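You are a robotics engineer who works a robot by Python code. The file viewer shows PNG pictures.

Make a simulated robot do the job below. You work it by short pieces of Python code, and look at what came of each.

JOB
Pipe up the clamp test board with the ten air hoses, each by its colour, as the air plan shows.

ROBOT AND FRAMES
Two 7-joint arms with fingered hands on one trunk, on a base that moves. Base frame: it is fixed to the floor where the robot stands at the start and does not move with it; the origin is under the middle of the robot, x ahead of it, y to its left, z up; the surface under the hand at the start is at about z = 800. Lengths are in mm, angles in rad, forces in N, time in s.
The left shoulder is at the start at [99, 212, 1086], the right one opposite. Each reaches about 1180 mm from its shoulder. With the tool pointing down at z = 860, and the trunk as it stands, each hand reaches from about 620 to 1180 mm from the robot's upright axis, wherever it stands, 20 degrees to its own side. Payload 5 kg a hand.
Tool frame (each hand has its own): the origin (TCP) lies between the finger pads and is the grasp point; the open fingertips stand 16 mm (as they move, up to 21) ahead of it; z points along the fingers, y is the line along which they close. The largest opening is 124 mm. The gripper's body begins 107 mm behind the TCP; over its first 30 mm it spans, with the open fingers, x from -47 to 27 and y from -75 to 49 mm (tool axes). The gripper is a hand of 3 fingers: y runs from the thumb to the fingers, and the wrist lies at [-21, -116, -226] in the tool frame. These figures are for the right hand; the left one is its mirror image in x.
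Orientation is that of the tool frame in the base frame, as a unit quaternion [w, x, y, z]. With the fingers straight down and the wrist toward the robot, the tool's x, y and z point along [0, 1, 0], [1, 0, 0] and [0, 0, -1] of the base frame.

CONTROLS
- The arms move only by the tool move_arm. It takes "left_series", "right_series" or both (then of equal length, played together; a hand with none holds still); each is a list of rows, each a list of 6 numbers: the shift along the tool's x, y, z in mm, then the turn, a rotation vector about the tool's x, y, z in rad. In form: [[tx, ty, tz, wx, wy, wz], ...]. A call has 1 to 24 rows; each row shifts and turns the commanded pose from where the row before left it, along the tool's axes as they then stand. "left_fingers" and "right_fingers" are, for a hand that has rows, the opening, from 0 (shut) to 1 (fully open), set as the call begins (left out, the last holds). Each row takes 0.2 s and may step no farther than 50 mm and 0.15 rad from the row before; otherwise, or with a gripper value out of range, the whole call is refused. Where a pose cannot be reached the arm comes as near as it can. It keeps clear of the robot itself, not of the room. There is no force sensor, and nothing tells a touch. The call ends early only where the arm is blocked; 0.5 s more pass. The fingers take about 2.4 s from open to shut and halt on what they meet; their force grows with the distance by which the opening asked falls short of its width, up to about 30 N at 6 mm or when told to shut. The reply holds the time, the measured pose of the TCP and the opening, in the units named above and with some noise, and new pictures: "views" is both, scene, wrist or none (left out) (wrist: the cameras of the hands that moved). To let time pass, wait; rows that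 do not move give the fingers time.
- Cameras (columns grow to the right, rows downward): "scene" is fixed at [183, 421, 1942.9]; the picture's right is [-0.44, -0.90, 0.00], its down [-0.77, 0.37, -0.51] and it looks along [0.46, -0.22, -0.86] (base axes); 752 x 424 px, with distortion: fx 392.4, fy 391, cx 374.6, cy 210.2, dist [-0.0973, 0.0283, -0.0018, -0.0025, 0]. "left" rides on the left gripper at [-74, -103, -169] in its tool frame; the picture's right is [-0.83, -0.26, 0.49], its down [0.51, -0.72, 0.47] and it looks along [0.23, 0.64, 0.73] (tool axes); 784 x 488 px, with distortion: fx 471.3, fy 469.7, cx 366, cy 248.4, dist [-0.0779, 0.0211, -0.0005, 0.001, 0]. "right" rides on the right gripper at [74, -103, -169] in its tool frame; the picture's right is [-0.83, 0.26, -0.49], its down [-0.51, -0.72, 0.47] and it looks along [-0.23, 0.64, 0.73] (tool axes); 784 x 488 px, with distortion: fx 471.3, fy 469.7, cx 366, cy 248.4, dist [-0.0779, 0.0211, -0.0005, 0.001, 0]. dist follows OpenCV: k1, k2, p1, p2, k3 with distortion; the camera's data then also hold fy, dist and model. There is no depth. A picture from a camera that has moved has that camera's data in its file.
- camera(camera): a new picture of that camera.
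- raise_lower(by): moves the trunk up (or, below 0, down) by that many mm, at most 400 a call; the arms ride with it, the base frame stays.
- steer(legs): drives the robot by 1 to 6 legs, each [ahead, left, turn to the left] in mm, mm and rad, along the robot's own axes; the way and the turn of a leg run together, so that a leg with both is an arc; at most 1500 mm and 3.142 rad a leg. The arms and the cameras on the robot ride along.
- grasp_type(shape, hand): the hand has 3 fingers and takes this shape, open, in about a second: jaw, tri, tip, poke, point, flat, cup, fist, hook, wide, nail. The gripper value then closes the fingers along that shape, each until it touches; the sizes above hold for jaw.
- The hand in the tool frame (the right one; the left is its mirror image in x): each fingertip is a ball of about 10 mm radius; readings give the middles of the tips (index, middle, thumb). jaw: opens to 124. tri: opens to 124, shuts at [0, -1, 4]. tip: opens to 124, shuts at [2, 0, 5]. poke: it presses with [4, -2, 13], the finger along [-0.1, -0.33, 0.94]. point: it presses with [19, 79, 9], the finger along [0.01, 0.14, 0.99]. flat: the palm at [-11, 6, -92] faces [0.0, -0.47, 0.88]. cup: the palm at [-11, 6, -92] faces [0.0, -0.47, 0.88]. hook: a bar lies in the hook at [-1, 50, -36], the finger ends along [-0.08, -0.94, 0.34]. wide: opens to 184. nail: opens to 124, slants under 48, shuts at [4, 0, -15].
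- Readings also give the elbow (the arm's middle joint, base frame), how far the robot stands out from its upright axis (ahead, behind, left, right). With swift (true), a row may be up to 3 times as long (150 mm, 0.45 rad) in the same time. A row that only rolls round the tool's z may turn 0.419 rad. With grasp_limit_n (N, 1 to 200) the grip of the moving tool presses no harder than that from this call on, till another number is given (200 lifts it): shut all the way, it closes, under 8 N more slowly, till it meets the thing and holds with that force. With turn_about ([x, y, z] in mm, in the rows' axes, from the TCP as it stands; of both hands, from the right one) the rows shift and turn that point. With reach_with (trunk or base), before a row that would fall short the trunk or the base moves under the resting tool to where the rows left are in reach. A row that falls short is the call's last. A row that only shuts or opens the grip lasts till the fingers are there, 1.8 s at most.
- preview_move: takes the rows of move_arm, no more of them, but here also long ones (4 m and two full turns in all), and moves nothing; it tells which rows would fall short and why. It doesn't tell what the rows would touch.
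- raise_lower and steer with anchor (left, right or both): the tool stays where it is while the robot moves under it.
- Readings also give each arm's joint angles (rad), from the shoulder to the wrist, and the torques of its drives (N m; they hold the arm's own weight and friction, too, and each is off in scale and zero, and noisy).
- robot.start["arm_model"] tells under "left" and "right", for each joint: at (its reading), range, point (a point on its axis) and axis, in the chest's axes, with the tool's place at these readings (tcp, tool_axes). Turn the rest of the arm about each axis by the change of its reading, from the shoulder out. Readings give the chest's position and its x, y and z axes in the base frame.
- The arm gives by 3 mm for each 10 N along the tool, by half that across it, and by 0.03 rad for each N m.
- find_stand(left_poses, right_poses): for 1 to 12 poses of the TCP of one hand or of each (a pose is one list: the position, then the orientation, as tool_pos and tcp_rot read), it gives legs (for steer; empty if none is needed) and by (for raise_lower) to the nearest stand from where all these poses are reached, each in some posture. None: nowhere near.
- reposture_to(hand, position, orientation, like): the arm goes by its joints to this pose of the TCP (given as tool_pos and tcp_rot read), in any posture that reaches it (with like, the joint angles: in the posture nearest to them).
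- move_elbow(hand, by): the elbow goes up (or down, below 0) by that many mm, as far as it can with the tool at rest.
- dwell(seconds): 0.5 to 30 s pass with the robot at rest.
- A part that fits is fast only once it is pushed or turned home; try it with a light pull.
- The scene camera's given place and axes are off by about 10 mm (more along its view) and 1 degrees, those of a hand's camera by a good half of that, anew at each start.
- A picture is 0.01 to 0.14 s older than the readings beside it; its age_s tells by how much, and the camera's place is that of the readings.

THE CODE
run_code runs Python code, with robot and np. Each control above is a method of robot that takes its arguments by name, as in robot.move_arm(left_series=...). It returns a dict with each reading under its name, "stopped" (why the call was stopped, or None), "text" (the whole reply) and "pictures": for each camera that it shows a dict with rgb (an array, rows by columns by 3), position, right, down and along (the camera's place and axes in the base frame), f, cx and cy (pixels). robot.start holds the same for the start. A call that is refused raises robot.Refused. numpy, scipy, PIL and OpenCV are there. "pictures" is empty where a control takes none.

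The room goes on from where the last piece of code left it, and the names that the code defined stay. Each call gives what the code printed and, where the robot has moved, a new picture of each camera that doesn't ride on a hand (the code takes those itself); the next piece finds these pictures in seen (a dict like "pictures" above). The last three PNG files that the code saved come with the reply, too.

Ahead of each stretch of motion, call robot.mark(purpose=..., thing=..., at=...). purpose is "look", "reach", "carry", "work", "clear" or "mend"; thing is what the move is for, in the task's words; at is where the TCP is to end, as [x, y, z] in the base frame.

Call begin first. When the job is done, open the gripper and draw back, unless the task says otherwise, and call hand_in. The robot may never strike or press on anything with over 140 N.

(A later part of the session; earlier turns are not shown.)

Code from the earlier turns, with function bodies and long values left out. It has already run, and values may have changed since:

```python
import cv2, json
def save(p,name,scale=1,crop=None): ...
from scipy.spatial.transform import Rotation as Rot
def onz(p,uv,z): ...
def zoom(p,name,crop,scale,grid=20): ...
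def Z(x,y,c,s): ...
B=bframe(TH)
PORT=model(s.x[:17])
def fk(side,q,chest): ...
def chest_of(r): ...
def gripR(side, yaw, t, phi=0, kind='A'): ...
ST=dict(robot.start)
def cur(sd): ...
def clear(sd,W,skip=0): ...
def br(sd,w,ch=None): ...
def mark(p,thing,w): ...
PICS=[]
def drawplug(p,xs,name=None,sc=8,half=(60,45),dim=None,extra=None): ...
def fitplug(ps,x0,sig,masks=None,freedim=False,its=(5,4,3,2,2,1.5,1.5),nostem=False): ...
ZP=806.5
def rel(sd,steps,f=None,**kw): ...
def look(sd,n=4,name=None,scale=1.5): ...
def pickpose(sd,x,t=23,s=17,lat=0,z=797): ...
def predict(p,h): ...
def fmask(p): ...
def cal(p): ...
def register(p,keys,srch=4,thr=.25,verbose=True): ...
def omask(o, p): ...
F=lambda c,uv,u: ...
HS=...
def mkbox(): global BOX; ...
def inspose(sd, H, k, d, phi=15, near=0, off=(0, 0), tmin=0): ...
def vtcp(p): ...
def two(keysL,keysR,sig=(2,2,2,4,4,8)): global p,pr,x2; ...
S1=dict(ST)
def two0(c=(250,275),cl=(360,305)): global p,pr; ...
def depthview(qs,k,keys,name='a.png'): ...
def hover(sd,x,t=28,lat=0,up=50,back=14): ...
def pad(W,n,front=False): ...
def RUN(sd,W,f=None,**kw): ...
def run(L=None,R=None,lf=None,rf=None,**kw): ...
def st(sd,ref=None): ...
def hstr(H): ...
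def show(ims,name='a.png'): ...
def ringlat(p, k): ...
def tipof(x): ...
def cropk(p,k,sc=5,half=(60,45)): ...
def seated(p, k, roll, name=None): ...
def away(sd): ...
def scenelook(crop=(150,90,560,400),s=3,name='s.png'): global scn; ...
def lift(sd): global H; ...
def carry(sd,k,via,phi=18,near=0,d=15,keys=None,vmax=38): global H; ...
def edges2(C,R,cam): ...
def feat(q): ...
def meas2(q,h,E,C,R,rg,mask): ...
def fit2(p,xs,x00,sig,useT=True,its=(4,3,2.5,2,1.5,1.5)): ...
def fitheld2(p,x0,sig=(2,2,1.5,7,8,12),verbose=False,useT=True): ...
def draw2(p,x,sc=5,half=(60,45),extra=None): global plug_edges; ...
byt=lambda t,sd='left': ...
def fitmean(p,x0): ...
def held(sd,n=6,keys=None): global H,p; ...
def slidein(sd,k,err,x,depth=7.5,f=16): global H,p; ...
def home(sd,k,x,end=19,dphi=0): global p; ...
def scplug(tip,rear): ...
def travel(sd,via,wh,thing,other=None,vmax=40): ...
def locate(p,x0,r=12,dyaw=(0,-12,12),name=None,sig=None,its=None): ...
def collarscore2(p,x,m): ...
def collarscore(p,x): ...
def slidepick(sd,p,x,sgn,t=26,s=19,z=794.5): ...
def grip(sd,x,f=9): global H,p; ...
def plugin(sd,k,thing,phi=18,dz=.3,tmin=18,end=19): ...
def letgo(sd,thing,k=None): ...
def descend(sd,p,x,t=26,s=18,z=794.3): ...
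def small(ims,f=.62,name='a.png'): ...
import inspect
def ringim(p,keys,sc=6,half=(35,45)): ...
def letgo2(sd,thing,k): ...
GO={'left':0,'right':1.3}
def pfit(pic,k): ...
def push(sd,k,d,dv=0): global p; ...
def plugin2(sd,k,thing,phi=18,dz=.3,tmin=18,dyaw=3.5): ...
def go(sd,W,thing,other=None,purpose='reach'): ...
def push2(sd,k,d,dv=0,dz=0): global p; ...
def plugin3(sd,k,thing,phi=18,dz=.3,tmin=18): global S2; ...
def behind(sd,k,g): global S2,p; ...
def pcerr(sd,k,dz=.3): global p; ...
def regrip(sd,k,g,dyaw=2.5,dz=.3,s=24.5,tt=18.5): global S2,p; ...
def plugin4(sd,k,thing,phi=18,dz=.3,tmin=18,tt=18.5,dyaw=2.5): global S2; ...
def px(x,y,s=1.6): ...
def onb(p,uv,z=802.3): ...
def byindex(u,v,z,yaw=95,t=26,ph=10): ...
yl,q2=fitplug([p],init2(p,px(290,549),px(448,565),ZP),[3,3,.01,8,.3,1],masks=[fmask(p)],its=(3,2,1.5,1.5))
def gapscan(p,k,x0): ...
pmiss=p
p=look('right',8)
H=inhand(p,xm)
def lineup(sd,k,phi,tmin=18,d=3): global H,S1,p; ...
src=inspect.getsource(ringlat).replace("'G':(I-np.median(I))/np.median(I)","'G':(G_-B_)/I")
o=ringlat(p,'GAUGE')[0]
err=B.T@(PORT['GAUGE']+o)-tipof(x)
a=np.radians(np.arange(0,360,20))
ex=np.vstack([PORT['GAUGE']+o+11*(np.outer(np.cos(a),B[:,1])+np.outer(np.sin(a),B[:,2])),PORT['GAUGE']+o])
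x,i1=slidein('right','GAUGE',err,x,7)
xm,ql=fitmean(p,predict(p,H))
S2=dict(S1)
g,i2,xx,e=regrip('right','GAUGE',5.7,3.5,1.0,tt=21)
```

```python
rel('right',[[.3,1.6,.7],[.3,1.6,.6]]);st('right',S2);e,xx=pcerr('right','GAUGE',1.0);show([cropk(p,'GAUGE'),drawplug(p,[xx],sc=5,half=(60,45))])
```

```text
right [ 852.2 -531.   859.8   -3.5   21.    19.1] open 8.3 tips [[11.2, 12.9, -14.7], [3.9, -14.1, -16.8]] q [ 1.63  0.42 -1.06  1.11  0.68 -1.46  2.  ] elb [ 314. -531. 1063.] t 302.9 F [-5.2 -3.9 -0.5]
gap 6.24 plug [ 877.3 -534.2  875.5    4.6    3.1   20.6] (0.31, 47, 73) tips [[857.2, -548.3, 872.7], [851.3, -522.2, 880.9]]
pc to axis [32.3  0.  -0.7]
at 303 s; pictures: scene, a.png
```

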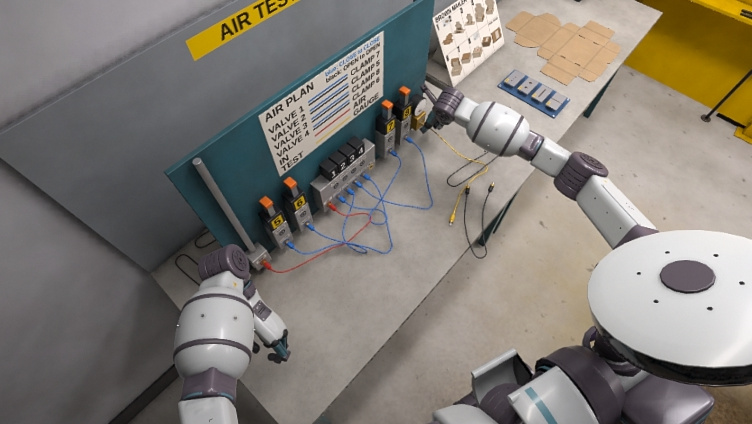

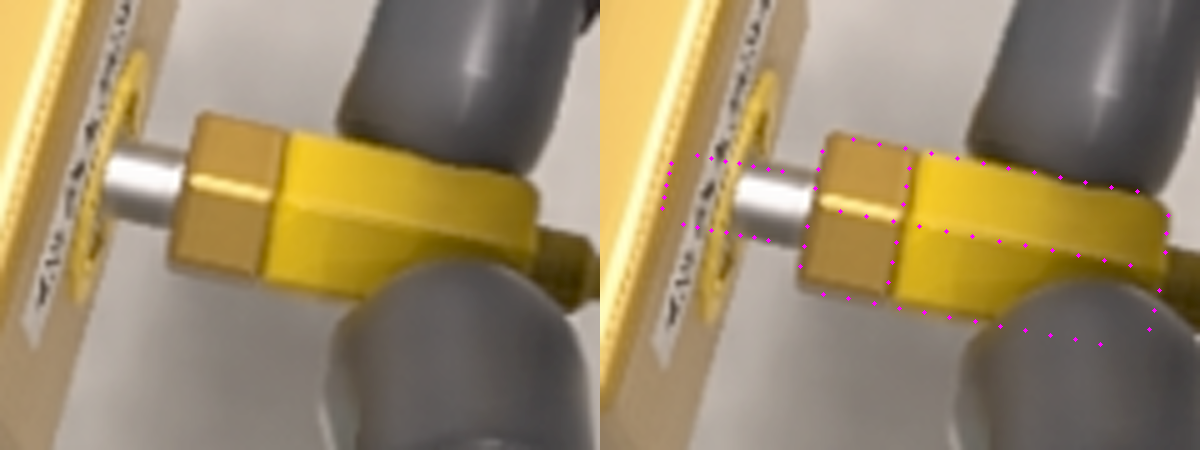

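```python
g,im=push2('right','GAUGE',6.2+10,1.3,-.8);xx=pfit(p,'GAUGE');show([im,drawplug(p,[xx],sc=5,half=(60,45))])
```

```text
right [ 863.9 -529.5  861.8   -3.7   21.4   19.2] open 8.4 tips [[8.0, 12.9, -14.8], [-0.1, -12.9, -18.2]] q [ 1.64  0.39 -1.06  1.06  0.67 -1.45  1.99] elb [ 328. -523. 1065.] t 304.5 F [-22.4  -5.4   3.7]
home gap (-1.12, 0.69)
gap -1.12 plug [ 884.5 -534.5  874.3    2.7    0.4   26.4] (0.24, 36, 73) tips [[866.0, -547.2, 873.0], [858.8, -522.4, 881.6]]
at 304 s; pictures: scene, a.png
```

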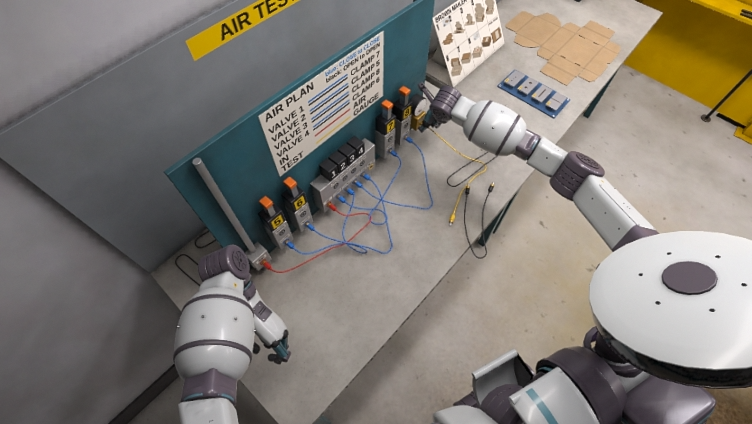

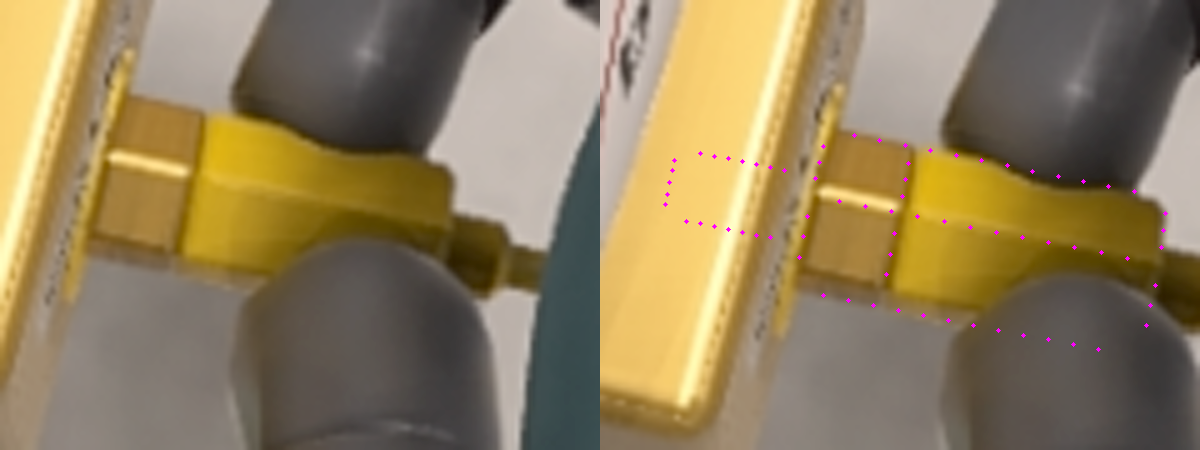

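```python
q=letgo2('right','yellow hose plug in GAUGE','GAUGE')
scenelook((410,130,530,280),7,'s.png');show([cropk(q,'GAUGE')])
```

```text
pull [ 3.  -4.9  2.4] open 24.3 released gap (0.17, 0.87)
at 307 s; pictures: scene, s.png, a.png
```

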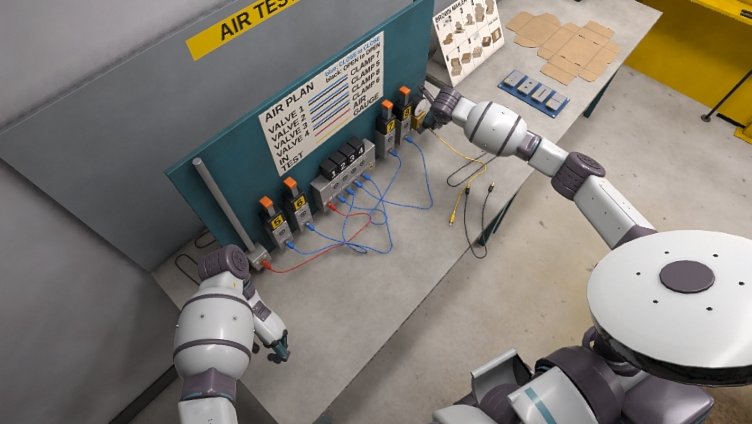

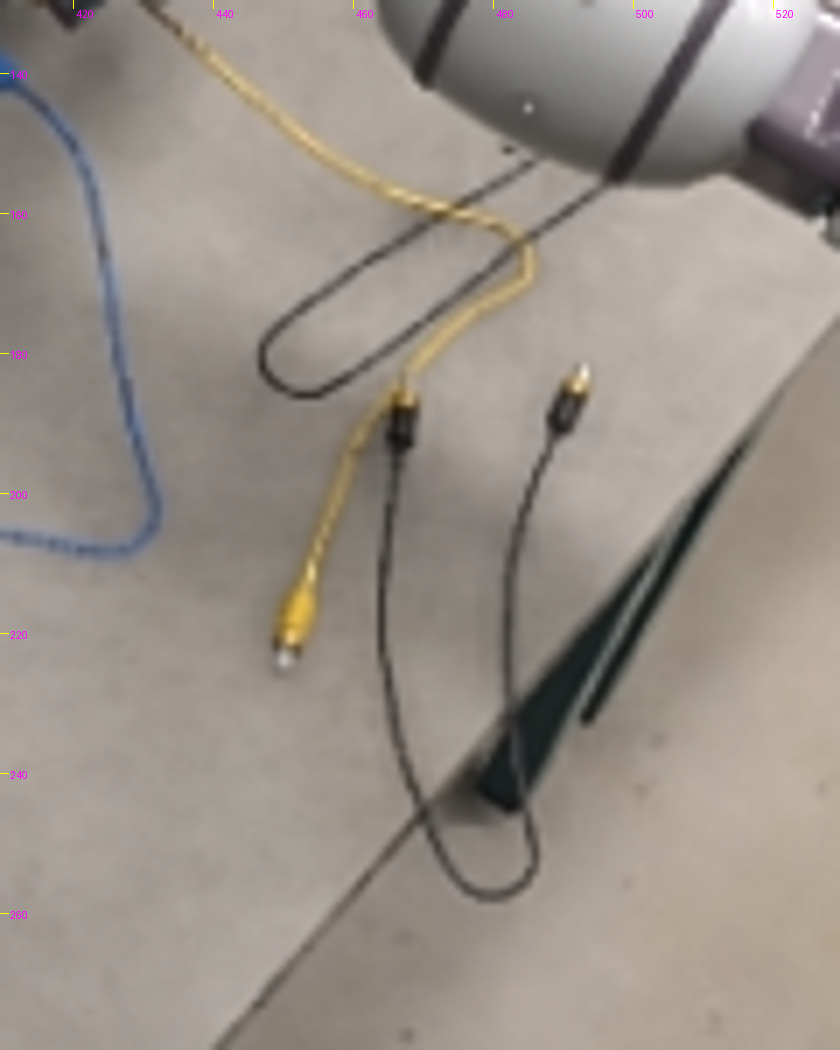

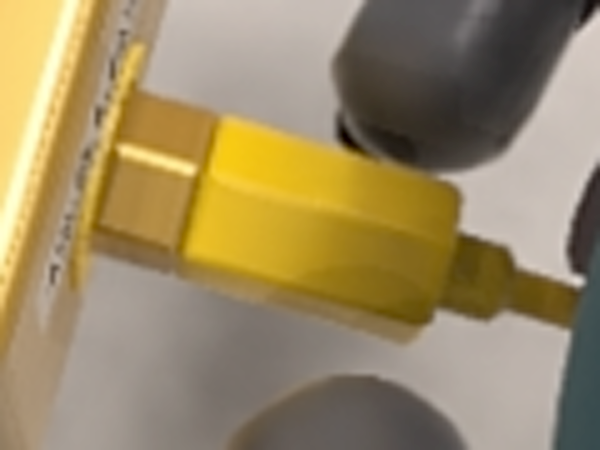

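```python
c=(410,130);y2=scplug(Z(284,668,c,7),Z(303,590,c,7));print(y2.round(1),yl.round(1))
y2[:2]+=[-1,2.5];y2[3]=104
wh=hover('right',y2,26)
travel('right',[[720,-500,960,30,23,10],[600,-380,930,85,26,0]],wh,'loose plug of the yellow hose')
p=look('right',6,'b.png',1.3)
x,ql=max((fitplug([p],y2+[du,dv,0,0,0,0],[4,4,.01,10,.3,1],masks=[fmask(p)],its=(5,4,3,2,1.5,1.5)) for du in(-3,0,3) for dv in(-4,0,4)),key=lambda o:o[1][1]);print(x.round(1),ql);show([drawplug(p,[x],sc=5,half=(80,60))])
```

```text
[ 563.  -307.   805.4  114.9    0.     0. ] [ 568.5 -300.9  805.4  104.2    0.2    0.1]
17 (np.float64(24.2), 'row', 0, 'sph', 3, 'box', 6) 630 every row is in reach
right [ 569.6 -328.4  844.1  103.7   25.9    0. ] open 24.1 tips [[5.4, 22.3, -14.4], [1.3, -22.6, -15.6]] q [ 1.38  0.95 -1.15  1.92  1.41 -0.82  0.33] elb [  85. -660. 1056.] t 310.2
[ 562.1 -302.5  805.4  110.5   -0.1   -0.9] (0.38, 37, 73)
at 310 s; pictures: scene, b.png, a.png
```

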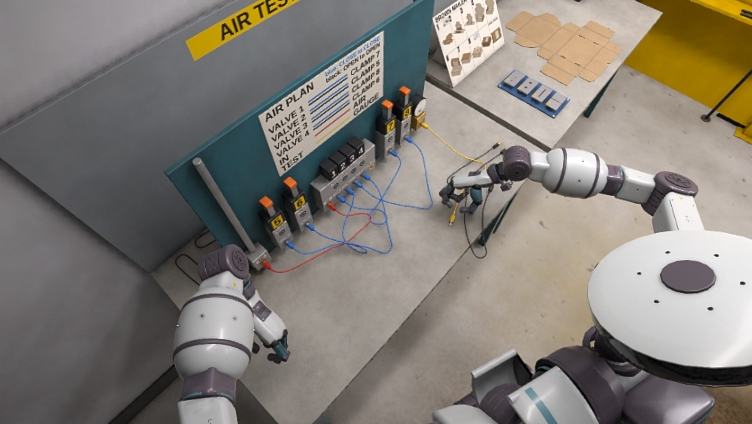

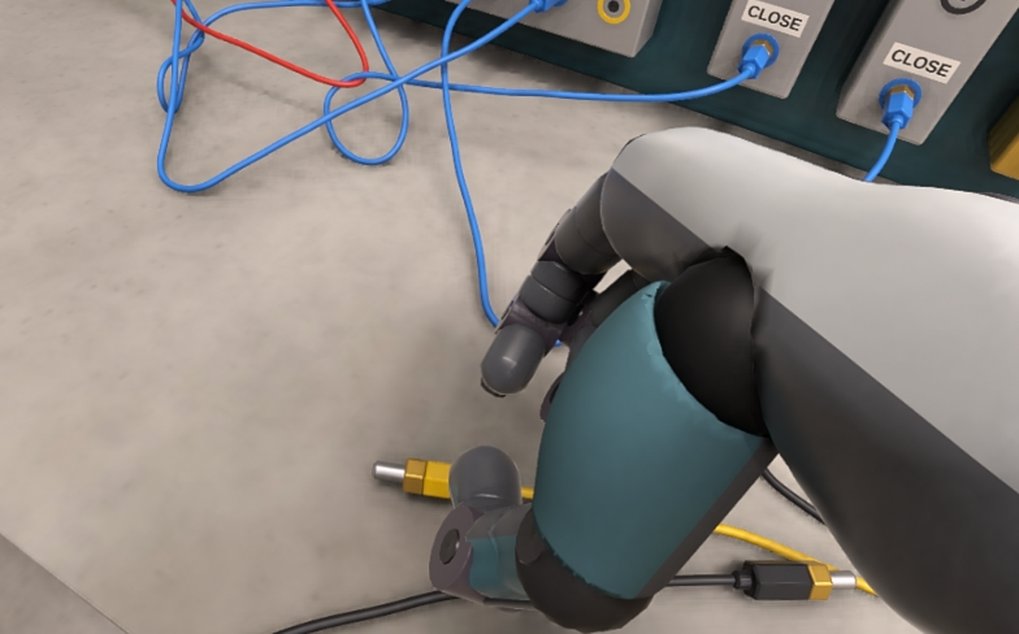

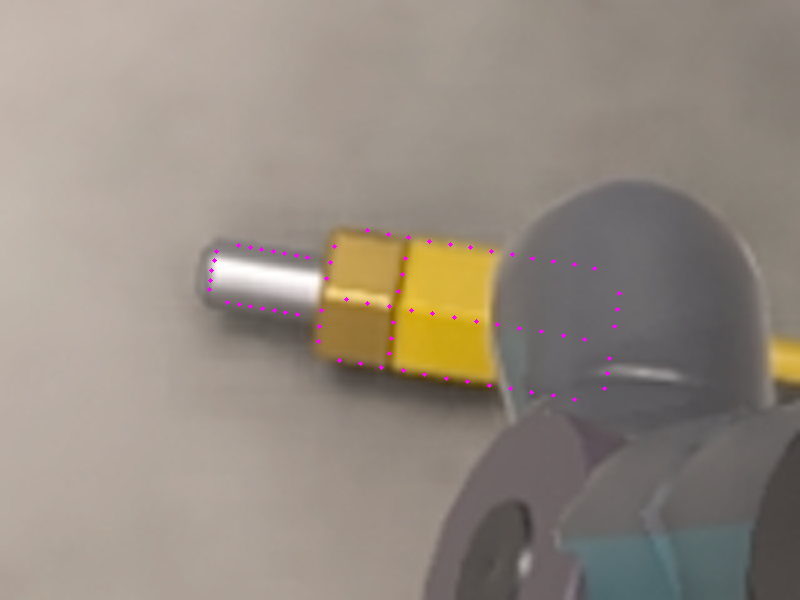

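```python
xs=x.copy();xs[:2]+=1.5*np.array([.94,.35]);xs[3]-=2
mark('reach','loose plug of the yellow hose',pickpose('right',xs,26,s=18,z=794.3))
descend('right',p,xs);assert cur('right')[2]<796.8
i1=grip('right',x);mark('carry','yellow hose to TEST',inspose('right',H,'TEST',15,24,tmin=18));i2=lift('right');show([i1,i2])
```

```text
right [ 569.8 -316.2  796.1  108.7   25.9   -0.1] open 24.3 tips [[5.4, 22.3, -14.4], [3.0, -21.3, -17.3]] q [ 1.34  0.9  -1.18  1.85  1.46 -0.79  0.18] elb [  95. -647. 1036.] t 311.3 F [ 0.5 -2.1  3.4]
right [ 569.7 -316.   795.6  108.7   25.9   -0.1] open 8.2 tips [[6.1, 11.5, -14.4], [3.4, -18.6, -17.1]] q [ 1.34  0.9  -1.18  1.85  1.46 -0.79  0.18] elb [  95. -648. 1036.] t 312.6
gripped [ 561.2 -303.8  805.4  114.5   -0.4   -0.1] (0.41, 37, 73) H [17.  -4.1 -3.1] t 26.1 yaw -5.8
right [ 570.  -315.5  817.8  108.5   26.    -0.2] open 5.6 tips [[6.1, 11.5, -14.4], [2.7, -16.4, -16.2]] q [ 1.36  0.91 -1.17  1.87  1.46 -0.82  0.21] elb [  97. -651. 1041.] t 313.6
held [ 562.7 -302.5  825.4  113.5    1.7    2. ] z/pitch 825.9/1.9, 824.8/1.6 sc 0.75 d [15.4 16.9] H [16.3 -3.  -0.7] t 24.1 yaw -4.9
at 314 s; pictures: scene, a.png
```

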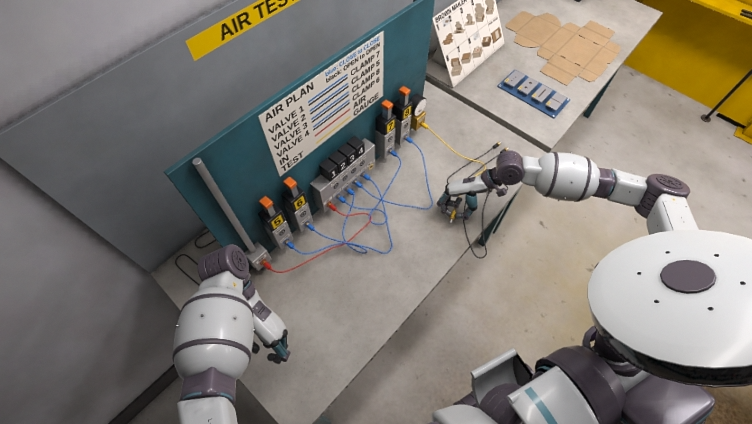

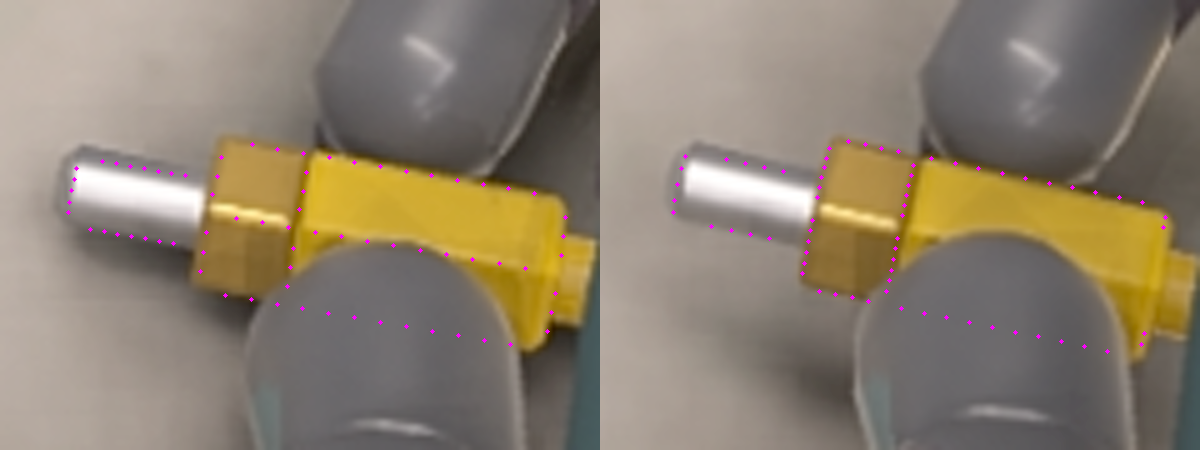

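```python
x,im=carry('right','TEST',[[625,-305,840,100,26,0],[690,-280,935,60,24,8],[770,-258,935,12,21,20]],phi=24,near=0,vmax=32)
save(p,'b.png',1.3);show([im])
```

```text
18 (np.float64(40.0), 'row', 15, 'sph', 8, 'box', 2) 424 every row is in reach
right [ 839.2 -259.6  865.4   -5.2   21.8   23.8] open 4.1 tips [[6.2, 9.4, -13.9], [4.4, -16.3, -15.8]] q [ 1.54  0.2  -1.07  1.36  0.6  -1.7   2.37] elb [ 361. -438. 1017.] t 317.6
held [ 855.5 -261.3  875.5   -6.7    3.    25.8] z/pitch 875.5/4.0, 875.5/2.1 sc 0.81 d [13.8 16.4] H [17.8 -2.5 -2.6] t 18.3 yaw 0.1
tip [ 867.5 -262.8  876.2] port [ 883.5 -259.2  874.3]
at 318 s; pictures: scene, b.png, a.png
```

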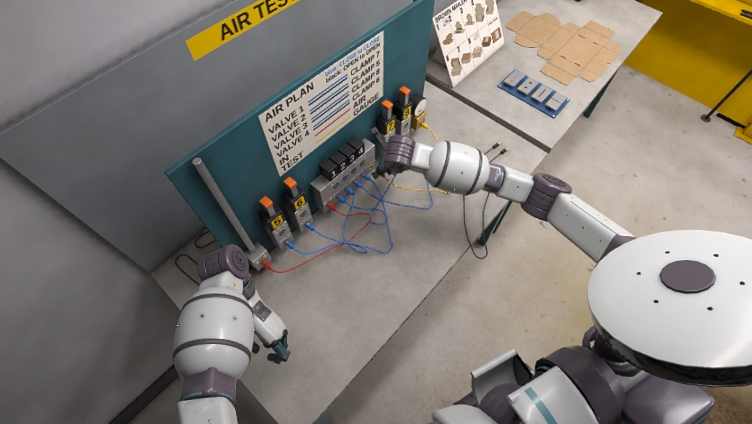

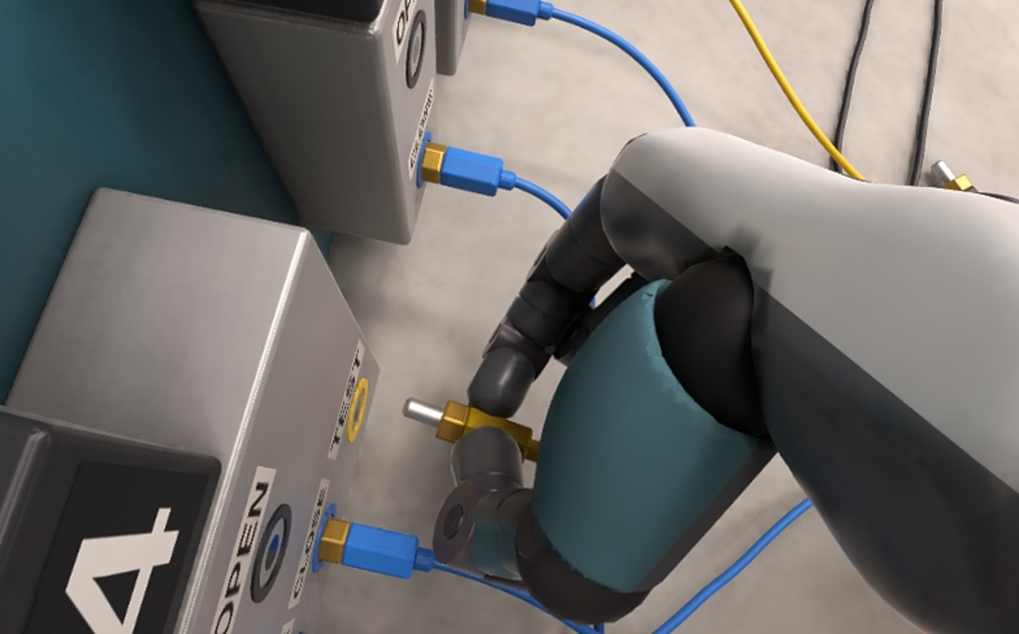

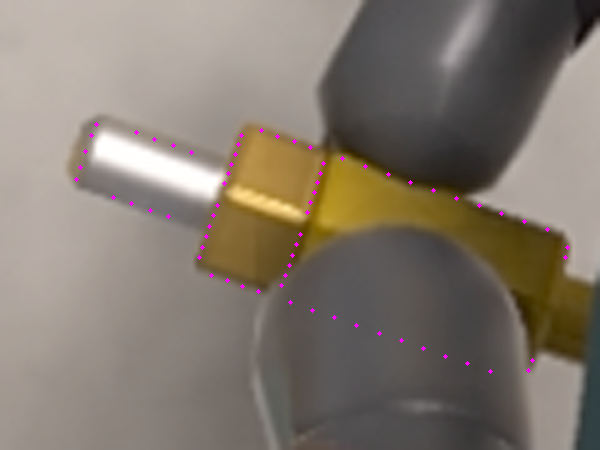

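```python
exec(inspect.getsource(regrip).replace("e[1:]*=np.abs(e[1:])>.9","e[1:]*=.65*(np.abs(e[1:])>.9)"))
def plugin4(sd,k,thing,phi=18,dz=.2,tmin=18,tt=20,dyaw=2.5):
    global S2
    mark('work',thing,inspose(sd,H,k,-8,phi,tmin=tmin))
    err,i0,x=lineup(sd,k,phi,tmin);err[1:]*=.9;err[2]+=dz;err[0]+=GO[sd]
    if np.abs(err[1:]).max()>2.7: show([i0]);raise RuntimeError('line-up doubtful')
    x,i1=slidein(sd,k,err,x,7.5);g=(B.T@PORT[k])[0]-x[0]
    if g+GO[sd]>8.5: show([i0,i1]);raise RuntimeError('not entered')
    S2=dict(S1);g,i2,xx,e=regrip(sd,k,g,dyaw,.3 if sd=='left' else 1.2,tt=tt,s=24 if sd=='left' else 22.5)
    if g[0]+GO[sd]>9.5 or g[1]<.35 or ST[sd+'_opening']<6.5 or abs(xx[3])>7.5 or abs(e[2])>2.2: show([i0,i1,i2]);raise RuntimeError('regrip doubtful')
    g,i3=push2(sd,k,g[0]+(11 if sd=='left' else 10),np.clip(xx[3]*.35,-2.3,2.3),np.clip(e[2]*.5,-1,1))
    show([cv2.resize(i,None,fx=.65,fy=.65,interpolation=cv2.INTER_AREA) for i in [i0,i1,i2,i3]])
plugin4('right','TEST','yellow hose plug into TEST',phi=24,dyaw=3.5)
```

```text
clear (np.float64(13.5), 'row', 0, 'sph', 3, 'box', 2)
right [ 852.2 -256.4  867.5    0.4   18.5   24.1] open 4.1 tips [[6.0, 10.3, -12.4], [2.8, -16.7, -16.2]] q [ 1.57  0.18 -1.07  1.28  0.65 -1.67  2.22] elb [ 371. -431. 1029.] t 318.5
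ring [ 0.   1.  -0.1] 0.14 21.5 tip [ 881.1 -257.9  875.7] pred [ 881.3 -257.8  875.8] to go [ 2.4 -0.3 -1.6] 0.69
right [ 862.2 -257.5  865.6    0.3   18.8   24. ] open 2.3 tips [[5.3, 10.3, -13.7], [2.3, -15.8, -15.9]] q [ 1.58  0.17 -1.07  1.24  0.64 -1.66  2.2 ] elb [ 374. -428. 1031.] t 319.8 F [-4.2 -1.4 -0.2]
gap 5.3 0.46 slip -1.2
shift [-7.2  5.7 -5.7 -3.8  1.3  0. ]
before closing [ 0.6  0.5 -0. ]
right [ 855.9 -252.7  858.7   -3.7   19.6   24.1] open 8.7 tips [[6.4, 12.6, -16.2], [2.7, -14.4, -18.3]] q [ 1.57  0.17 -1.08  1.27  0.62 -1.68  2.3 ] elb [ 373. -426. 1025.] t 322.3 F [-3.1 -2.9  1.1]
gap -0.22 plug [ 885.9 -257.4  875.1    3.    11.7   24.9] (0.22, 39, 73) tips [[855.7, -270.9, 870.0], [853.2, -246.4, 881.7]]
pc to axis [28.9 -1.   0.7]
right [ 861.1 -252.5  861.4   -3.8   19.9   24.1] open 7.9 tips [[6.4, 12.6, -16.2], [1.5, -14.1, -18.0]] q [ 1.57  0.15 -1.08  1.24  0.62 -1.67  2.3 ] elb [ 376. -420. 1026.] t 324.0 F [-15.6  -5.7   3.5]
home gap (4.16, 0.52)
at 324 s; pictures: scene, a.png
```

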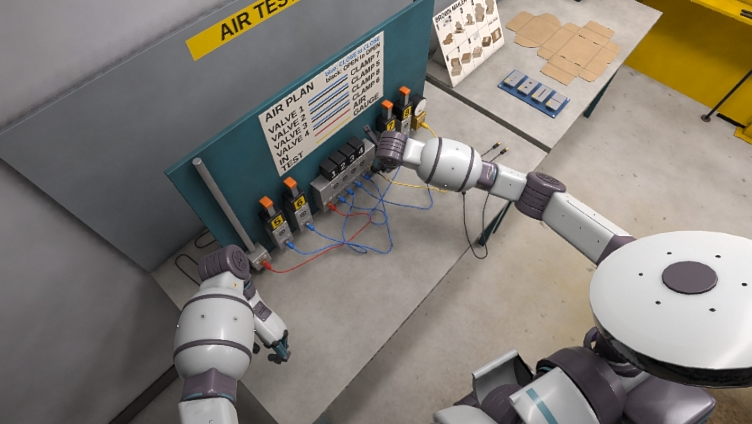

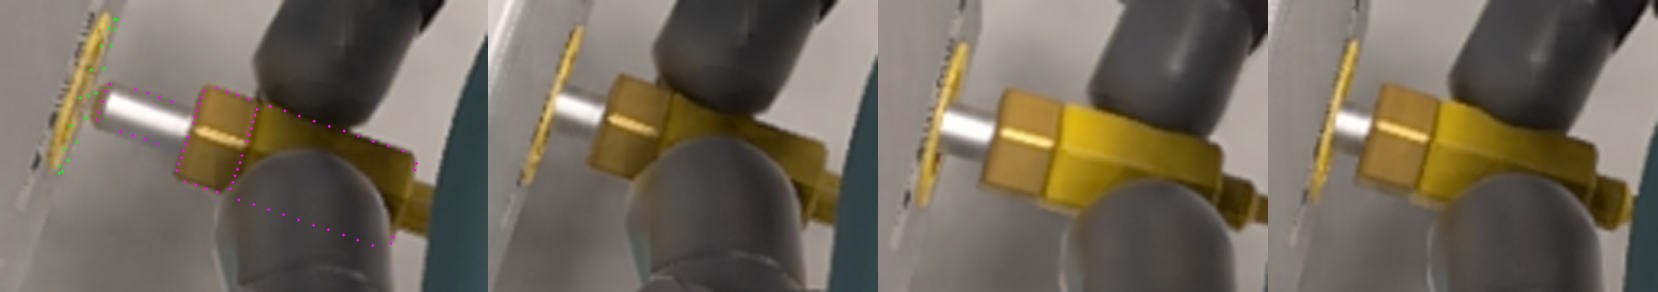

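```python
xx=pfit(p,'TEST')
rel('right',[[1.2,-.5,0],[2.2,-.3,0],[2,0,0],[1.3,0,0]]);st('right',S2);p=look('right',6);xx=pfit(p,'TEST');print(gapscan(p,'C4',B.T@PORT['C4']));show([cropk(p,'TEST',7,(55,40)),cropk(p,'C4',7,(50,40))])
```

```text
gap 4.16 plug [ 879.4 -258.8  874.1   -2.1    2.7   25.2] (0.42, 31, 73) tips [[861.2, -271.3, 872.4], [857.6, -246.6, 883.3]]
right [ 866.9 -253.4  862.3   -3.7   19.9   24.2] open 8.4 tips [[6.4, 12.6, -16.2], [2.0, -13.8, -18.2]] q [ 1.58  0.14 -1.07  1.22  0.62 -1.66  2.29] elb [ 381. -416. 1034.] t 325.2 F [-19.   -6.8   4.1]
gap -0.8 plug [ 884.3 -258.7  873.9   -0.4    3.    24.7] (0.15, 29, 73) tips [[867.2, -271.7, 873.7], [864.0, -247.5, 884.8]]
(-0.125, np.float64(0.87))
at 325 s; pictures: scene, a.png
```

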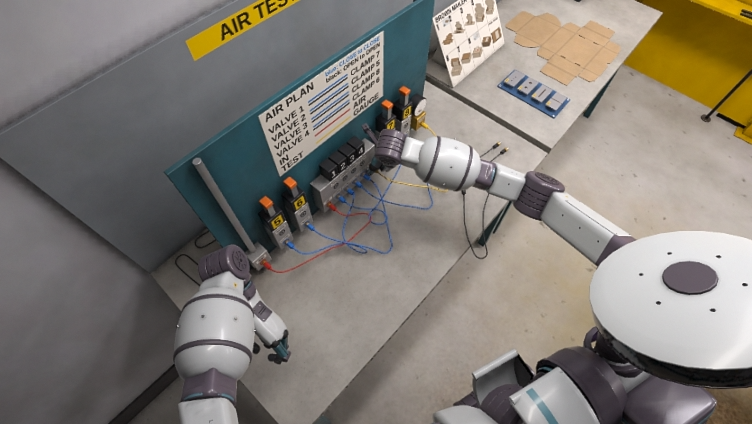

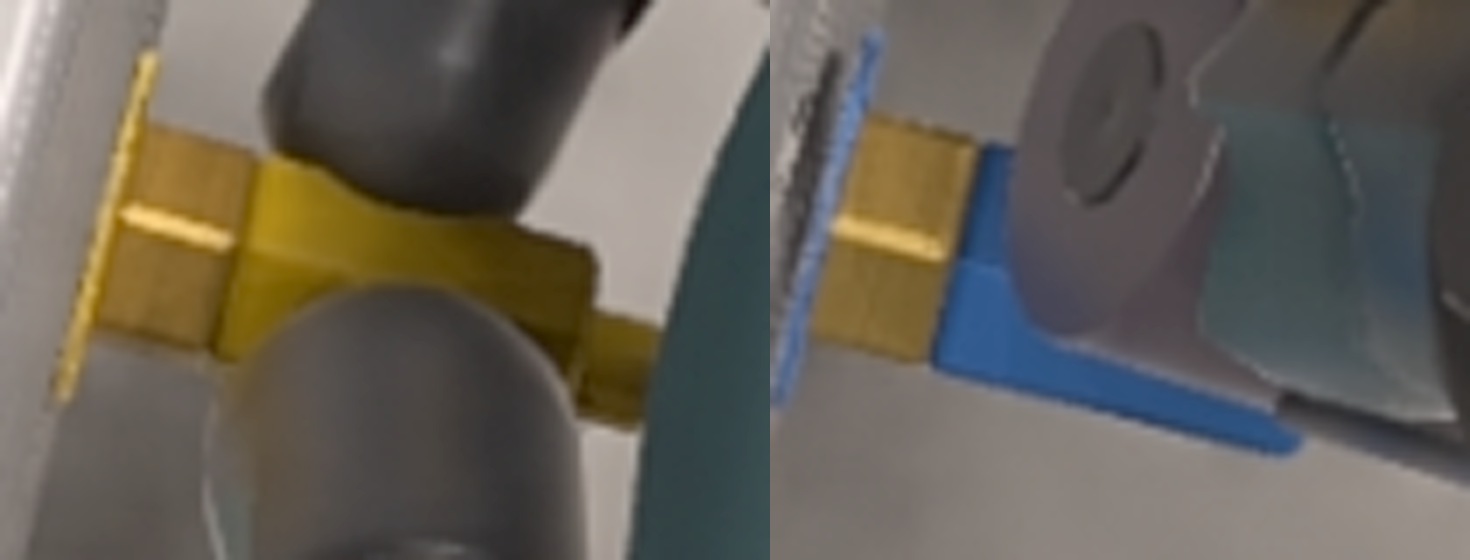

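```python
q=letgo2('right','yellow hose plug in TEST','TEST');YEL=False
scenelook((410,130,530,280),7,'s.png');show([cropk(q,'TEST')])
for nm,x_ in dict(k2a=[645,-700,ZP,-100],k2b=[605,-700,ZP,-107],k1a=[600,-470,ZP,-58],k1b=[545,-510,ZP,-72],k3a=[867,375,ZP,187],k3b=[870,335,ZP,187]).items():
    for sd in(['left','right'] if nm<'k3' else ['left']):
        w=pickpose(sd,np.array(x_,float),26,s=18,z=794.5);print(nm,sd,clear(sd,[w],6)[::2],br(sd,w))
```

```text
pull [10.6 -4.9  2.7] open 25.9 released gap (-0.49, 0.89)
k2a left (np.float64(28.2), 0, 8, 0)  | 0.18 [ 1.7 -0.2 -1.6  0.9  0.6 -0.9  1.8] ez 958..1214 | 0.18 [ 1.7 -0.2 -1.6  0.9 -2.5  0.9 -1.4] ez 1014..1214
k2a right (np.float64(28.2), 0, 8, 0)  | 0.15 [ 1.6 -0.2  1.   0.6 -1.6 -1.9  2.7] ez 1027..1175 | 0.22 [ 2.   0.2 -2.3  0.6 -1.3  1.8  0.2] ez 1027..1175
k2b left (np.float64(28.2), 0, 8, 0)  | 0.21 [ 1.7 -0.2 -1.5  1.   0.6 -0.9  1.7] ez 933..1240 | 0.21 [ 1.7 -0.2 -1.5  1.  -2.6  0.9 -1.5] ez 990..1240
k2b right (np.float64(28.2), 0, 8, 0)  | 0.20 [ 2.   0.3 -2.3  0.7  1.9 -1.8 -2.8] ez 1019..1198 | 0.22 [ 2.   0.3 -2.3  0.7 -1.3  1.8  0.3] ez 1019..1198
k1a left (np.float64(28.2), 0, 8, 0)  | 0.28 [ 1.7  0.1 -1.7  1.6  0.5 -1.7  2.7] ez 937..1240 | 0.39 [ 1.9  0.  -1.9  1.6 -2.4  1.6 -0.3] ez 1002..1355
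k1a right (np.float64(28.2), 0, 8, 0)  | 0.30 [ 2.2  0.4 -2.3  1.6  1.5 -1.7 -2.7] ez 1140..1314 | 0.30 [ 2.2  0.4 -2.3  1.6 -1.7  1.7  0.5] ez 1140..1314
k1b left (np.float64(28.2), 0, 8, 0)  | 0.40 [ 1.8  0.  -1.8  1.6  0.5 -1.6  2.6] ez 925..1275 | 0.37 [ 1.9 -0.  -2.   1.6 -2.5  1.5 -0.4] ez 1013..1343
k1b right (np.float64(28.2), 0, 8, 0)  | 0.30 [ 2.2  0.5 -2.3  1.6  1.6 -1.7 -2.5] ez 1160..1312 | 0.30 [ 2.2  0.5 -2.3  1.6 -1.6  1.7  0.6] ez 1160..1312
k3a left (np.float64(28.2), 0, 8, 0)  | none | none
k3b left (np.float64(4.1), 0, 7, 1)  | none | none
at 328 s; pictures: scene, s.png, a.png
```

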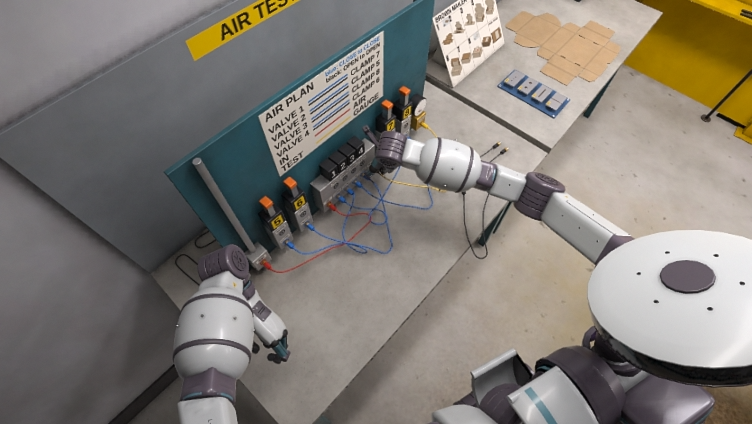

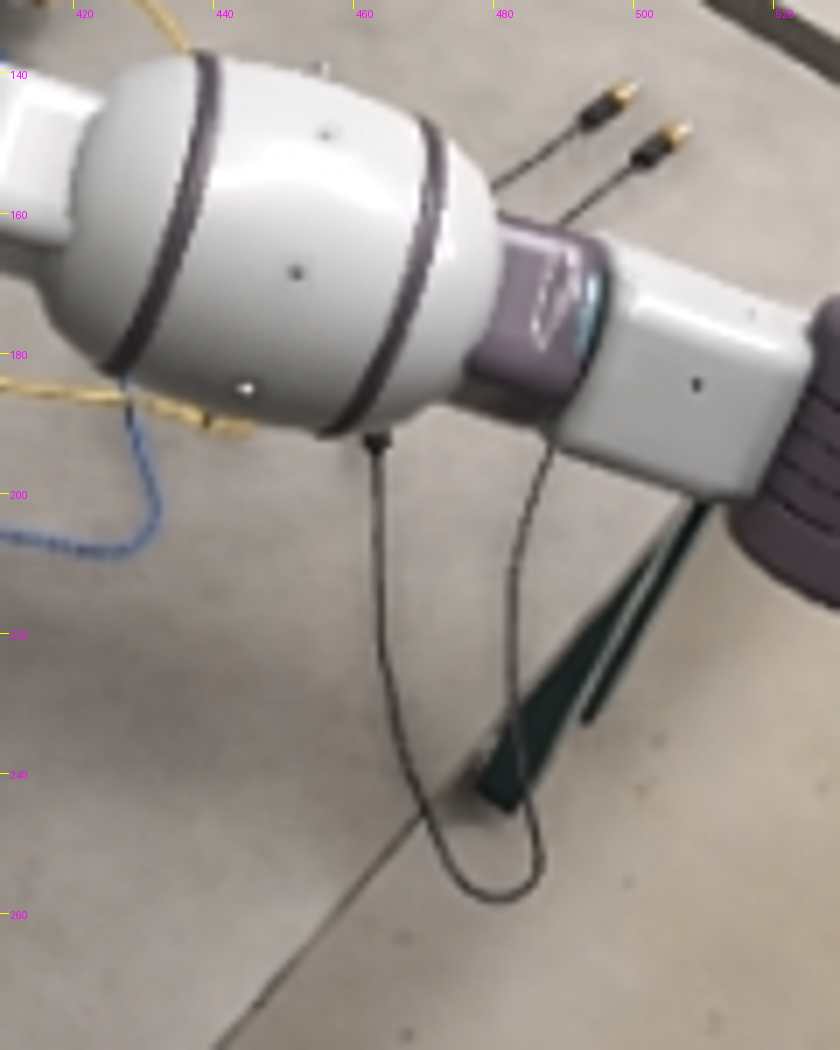

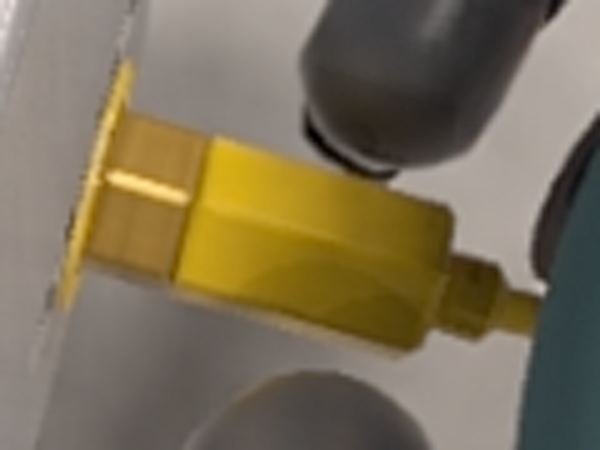

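```python
sc0=[P_ for P_ in PICS if P_['side']=='scene']
for i,P_ in enumerate(sc0[-8:]): print(i,P_['st']['time'])
sk=[P_ for P_ in sc0 if 245<P_['st']['time']<256][-1]
zoom(sk,'s.png',(150,215,280,330),9,20)
ch0=chest_of(robot.start); print('shoulder now',(fk('left',np.array(ST['left_joint angles']),chest_of(ST))[2][1]@B).round(),'start',(fk('left',np.array(ST['left_joint angles']),ch0)[2][1]@B).round())
for y in(187,175,165):
    for t in(26,20):
        w=pickpose('left',np.array([867,375,ZP,y]),t,s=18,z=794.5);print(y,t,'now',br('left',w),'  low',br('left',w,ch0))
```

```text
0 194.5
1 194.5
2 224.2
3 251.8
4 277.9
5 283.0
6 306.6
7 327.6
shoulder now [ 146.  170. 1234.] start [ 170.  161. 1087.]
187 26 now  | none | none   low  | 0.30 [ 2.2  1.1 -2.   0.7  2.6 -1.7 -1.4] ez 967..1107 | 0.33 [ 2.3  1.1 -2.2  0.7 -0.4  1.7  1.7] ez 967..1115
187 20 now  | 0.37 [ 1.7  0.9 -1.7  0.4  2.5 -1.6 -1.6] ez 1055..1146 | 0.37 [ 1.7  0.9 -1.7  0.4 -0.7  1.6  1.5] ez 1055..1159   low  | 0.40 [ 2.2  1.2 -1.8  0.8  2.4 -1.6 -1.4] ez 930..1137 | 0.43 [ 2.4  1.1 -2.1  0.8 -0.5  1.6  1.7] ez 930..1137
175 26 now  | none | none   low  | 0.18 [ 2.3  1.  -2.2  0.6  2.6 -1.8 -1.6] ez 1012..1098 | 0.19 [ 2.3  1.  -2.3  0.6 -0.4  1.8  1.5] ez 1012..1104
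175 20 now  | none | none   low  | 0.30 [ 2.3  1.1 -2.1  0.7  2.5 -1.7 -1.6] ez 982..1131 | 0.31 [ 2.3  1.1 -2.2  0.7 -0.5  1.7  1.5] ez 982..1131
165 26 now  | none | none   low  | 0.10 [ 2.3  0.9 -2.3  0.5  2.7 -1.9 -1.8] ez 1049..1097 | 0.11 [ 2.3  0.9 -2.4  0.5 -0.4  1.9  1.3] ez 1049..1097
165 20 now  | none | none   low  | 0.23 [ 2.3  1.  -2.3  0.7  2.6 -1.8 -1.8] ez 1015..1121 | 0.23 [ 2.3  1.  -2.3  0.7 -0.5  1.8  1.4] ez 1015..1121
at 328 s; pictures: s.png
```

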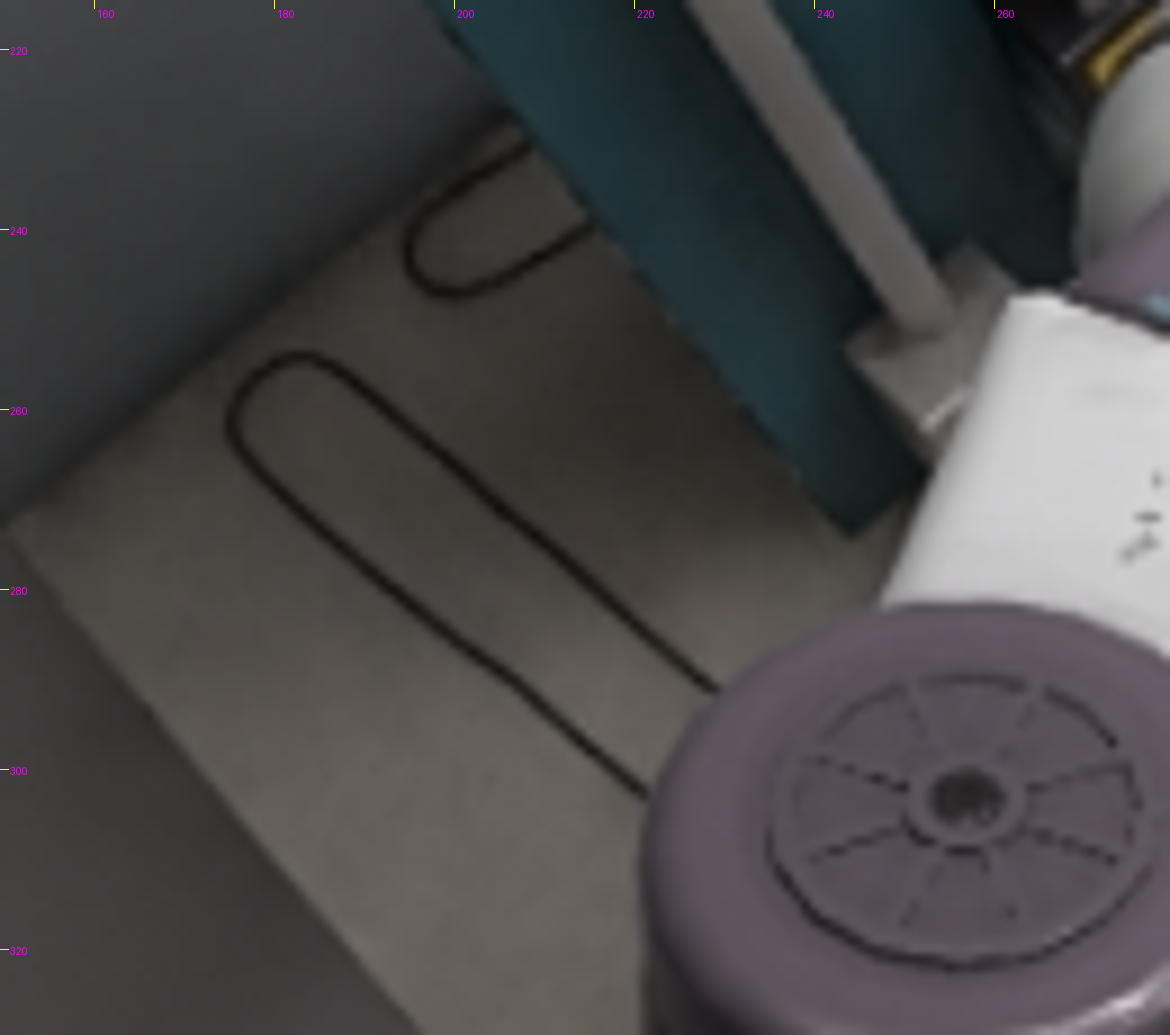

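```python
from scipy.spatial.transform import Slerp
def chest_at(by):
    a,b=chest_of(ST),ch0;f=-by/(a[0][2]-b[0][2]);return a[0]+(b[0]-a[0])*f,Slerp([0,1],Rot.from_matrix([a[1],b[1]]))(f).as_matrix()
sk=[P_ for P_ in sc0 if 190<P_['st']['time']<200][-1]
zoom(sk,'s.png',(165,215,265,325),10,20)
c=(150,215);print('k4',[(B.T@onz(cal(sk),Z(*u,c,9),802.3)).round()[:2].tolist() for u in[(590,225),(510,275),(455,295),(408,255),(440,200),(528,145)]],'wall',[(B.T@onz(cal(sk),Z(*u,c,9),800)).round()[:2].tolist() for u in[(8,525),(250,335),(505,122)]],'board',(B.T@onz(cal(sk),Z(850,538,c,9),800)).round())
Hl=(np.array([-18.7,-2.5,-3.2]),None)
TIP=np.array([-4,-2,13.])
def bypoke(u,v,z,yaw,t,ph): return np.r_[np.array([u,v,z])-B.T@gripR('left',yaw,t,ph)@np.array([-5,1.3,3.6]),yaw,t,ph]
P_=dict(k3a=pickpose('left',np.array([866,395,ZP,190]),24,s=18,z=794.5),k3b=pickpose('left',np.array([870,335,ZP,192]),22,s=18,z=794.5),k2a=pickpose('left',np.array([665,-700,ZP,-100]),26,s=18,z=794.5),O8=np.r_[873,-446,918,2.5,21,21.],poke=bypoke(1126,288,811.5,250,22,-19))
for nm,w in P_.items():
    print(nm,clear('left',[w],6)[::2])
    for by in(0,-70): print('   ',by,br('left',w,chest_at(by)))
print(HS)
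```

```text
k4 [[1101.0, 270.0], [1106.0, 303.0], [1114.0, 322.0], [1141.0, 324.0], [1151.0, 303.0], [1146.0, 266.0]] wall [[1161.0, 488.0], [1159.0, 384.0], [1162.0, 266.0]] board [932. 281. 800.]
k3a (np.float64(29.0), 0, 8, 0)
    0  | none | none
    -70  | 0.32 [ 1.9  1.  -1.7  0.5  2.5 -1.7 -1.5] ez 1002..1123 | 0.37 [ 2.1  1.  -2.2  0.5 -0.3  1.6  1.6] ez 1002..1139
k3b (np.float64(9.4), 0, 7, 1)
    0  | 0.46 [ 1.7  1.  -1.5  0.6  2.3 -1.5 -1.4] ez 1019..1165 | 0.53 [ 1.9  0.9 -2.   0.6 -0.4  1.5  1.6] ez 1019..1181
    -70  | 0.48 [ 1.8  1.1 -1.5  0.8  2.3 -1.5 -1.3] ez 953..1161 | 0.54 [ 2.1  1.1 -2.   0.8 -0.5  1.5  1.8] ez 953..1171
k2a (np.float64(28.2), 0, 8, 0)
    0  | 0.17 [ 1.7 -0.2 -1.6  0.8  0.6 -0.9  1.7] ez 970..1206 | 0.17 [ 1.7 -0.2 -1.6  0.8 -2.5  0.9 -1.4] ez 1012..1206
    -70  | 0.22 [ 1.9 -0.2 -1.5  1.   0.6 -1.   1.7] ez 922..1217 | 0.22 [ 1.9 -0.2 -1.5  1.  -2.5  1.  -1.4] ez 953..1217
O8 (np.float64(10.4), 0, 9, 17)
    0  | 0.18 [ 1.9 -0.2 -1.3  0.5  0.9 -1.7  2.8] ez 1119..1246 | 0.19 [ 2.  -0.2 -1.6  0.5 -2.   1.6 -0.3] ez 1119..1246
    -70  | 0.16 [ 2.  -0.2 -1.2  0.6  0.7 -1.8  2.8] ez 1046..1248 | 0.27 [ 2.1 -0.1 -1.5  0.6 -2.   1.7 -0.2] ez 1046..1248
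poke (np.float64(-14.7), 0, 7, 7)
    0  | none | none
    -70  | 0.46 [ 1.7  0.5  1.   0.5  0.3 -1.2 -1. ] ez 982..1123 | 0.46 [ 1.6  0.6  0.5  0.5 -2.3  1.2  2.3] ez 982..1123
[[   5.   14.  -15.   10.]
 [   3.  -17.  -16.   11.]
 [   5.   36.  -24.   11.]
 [   3.  -45.  -29.   13.]
 [   5.   55.  -50.   13.]
 [ -16.   35.  -35.   13.]
 [  10.   45.  -75.   18.]
 [ -16.   45.  -75.   18.]
 [   3.  -55.  -55.   17.]
 [   4.  -50.  -85.   26.]
 [  -8.    0. -115.   38.]
 [ -10.  -50. -150.   42.]
 [ -21. -116. -226.   62.]
 [  78. -114. -181.   19.]
 [  45. -104. -178.    8.]]
at 328 s; pictures: s.png
```

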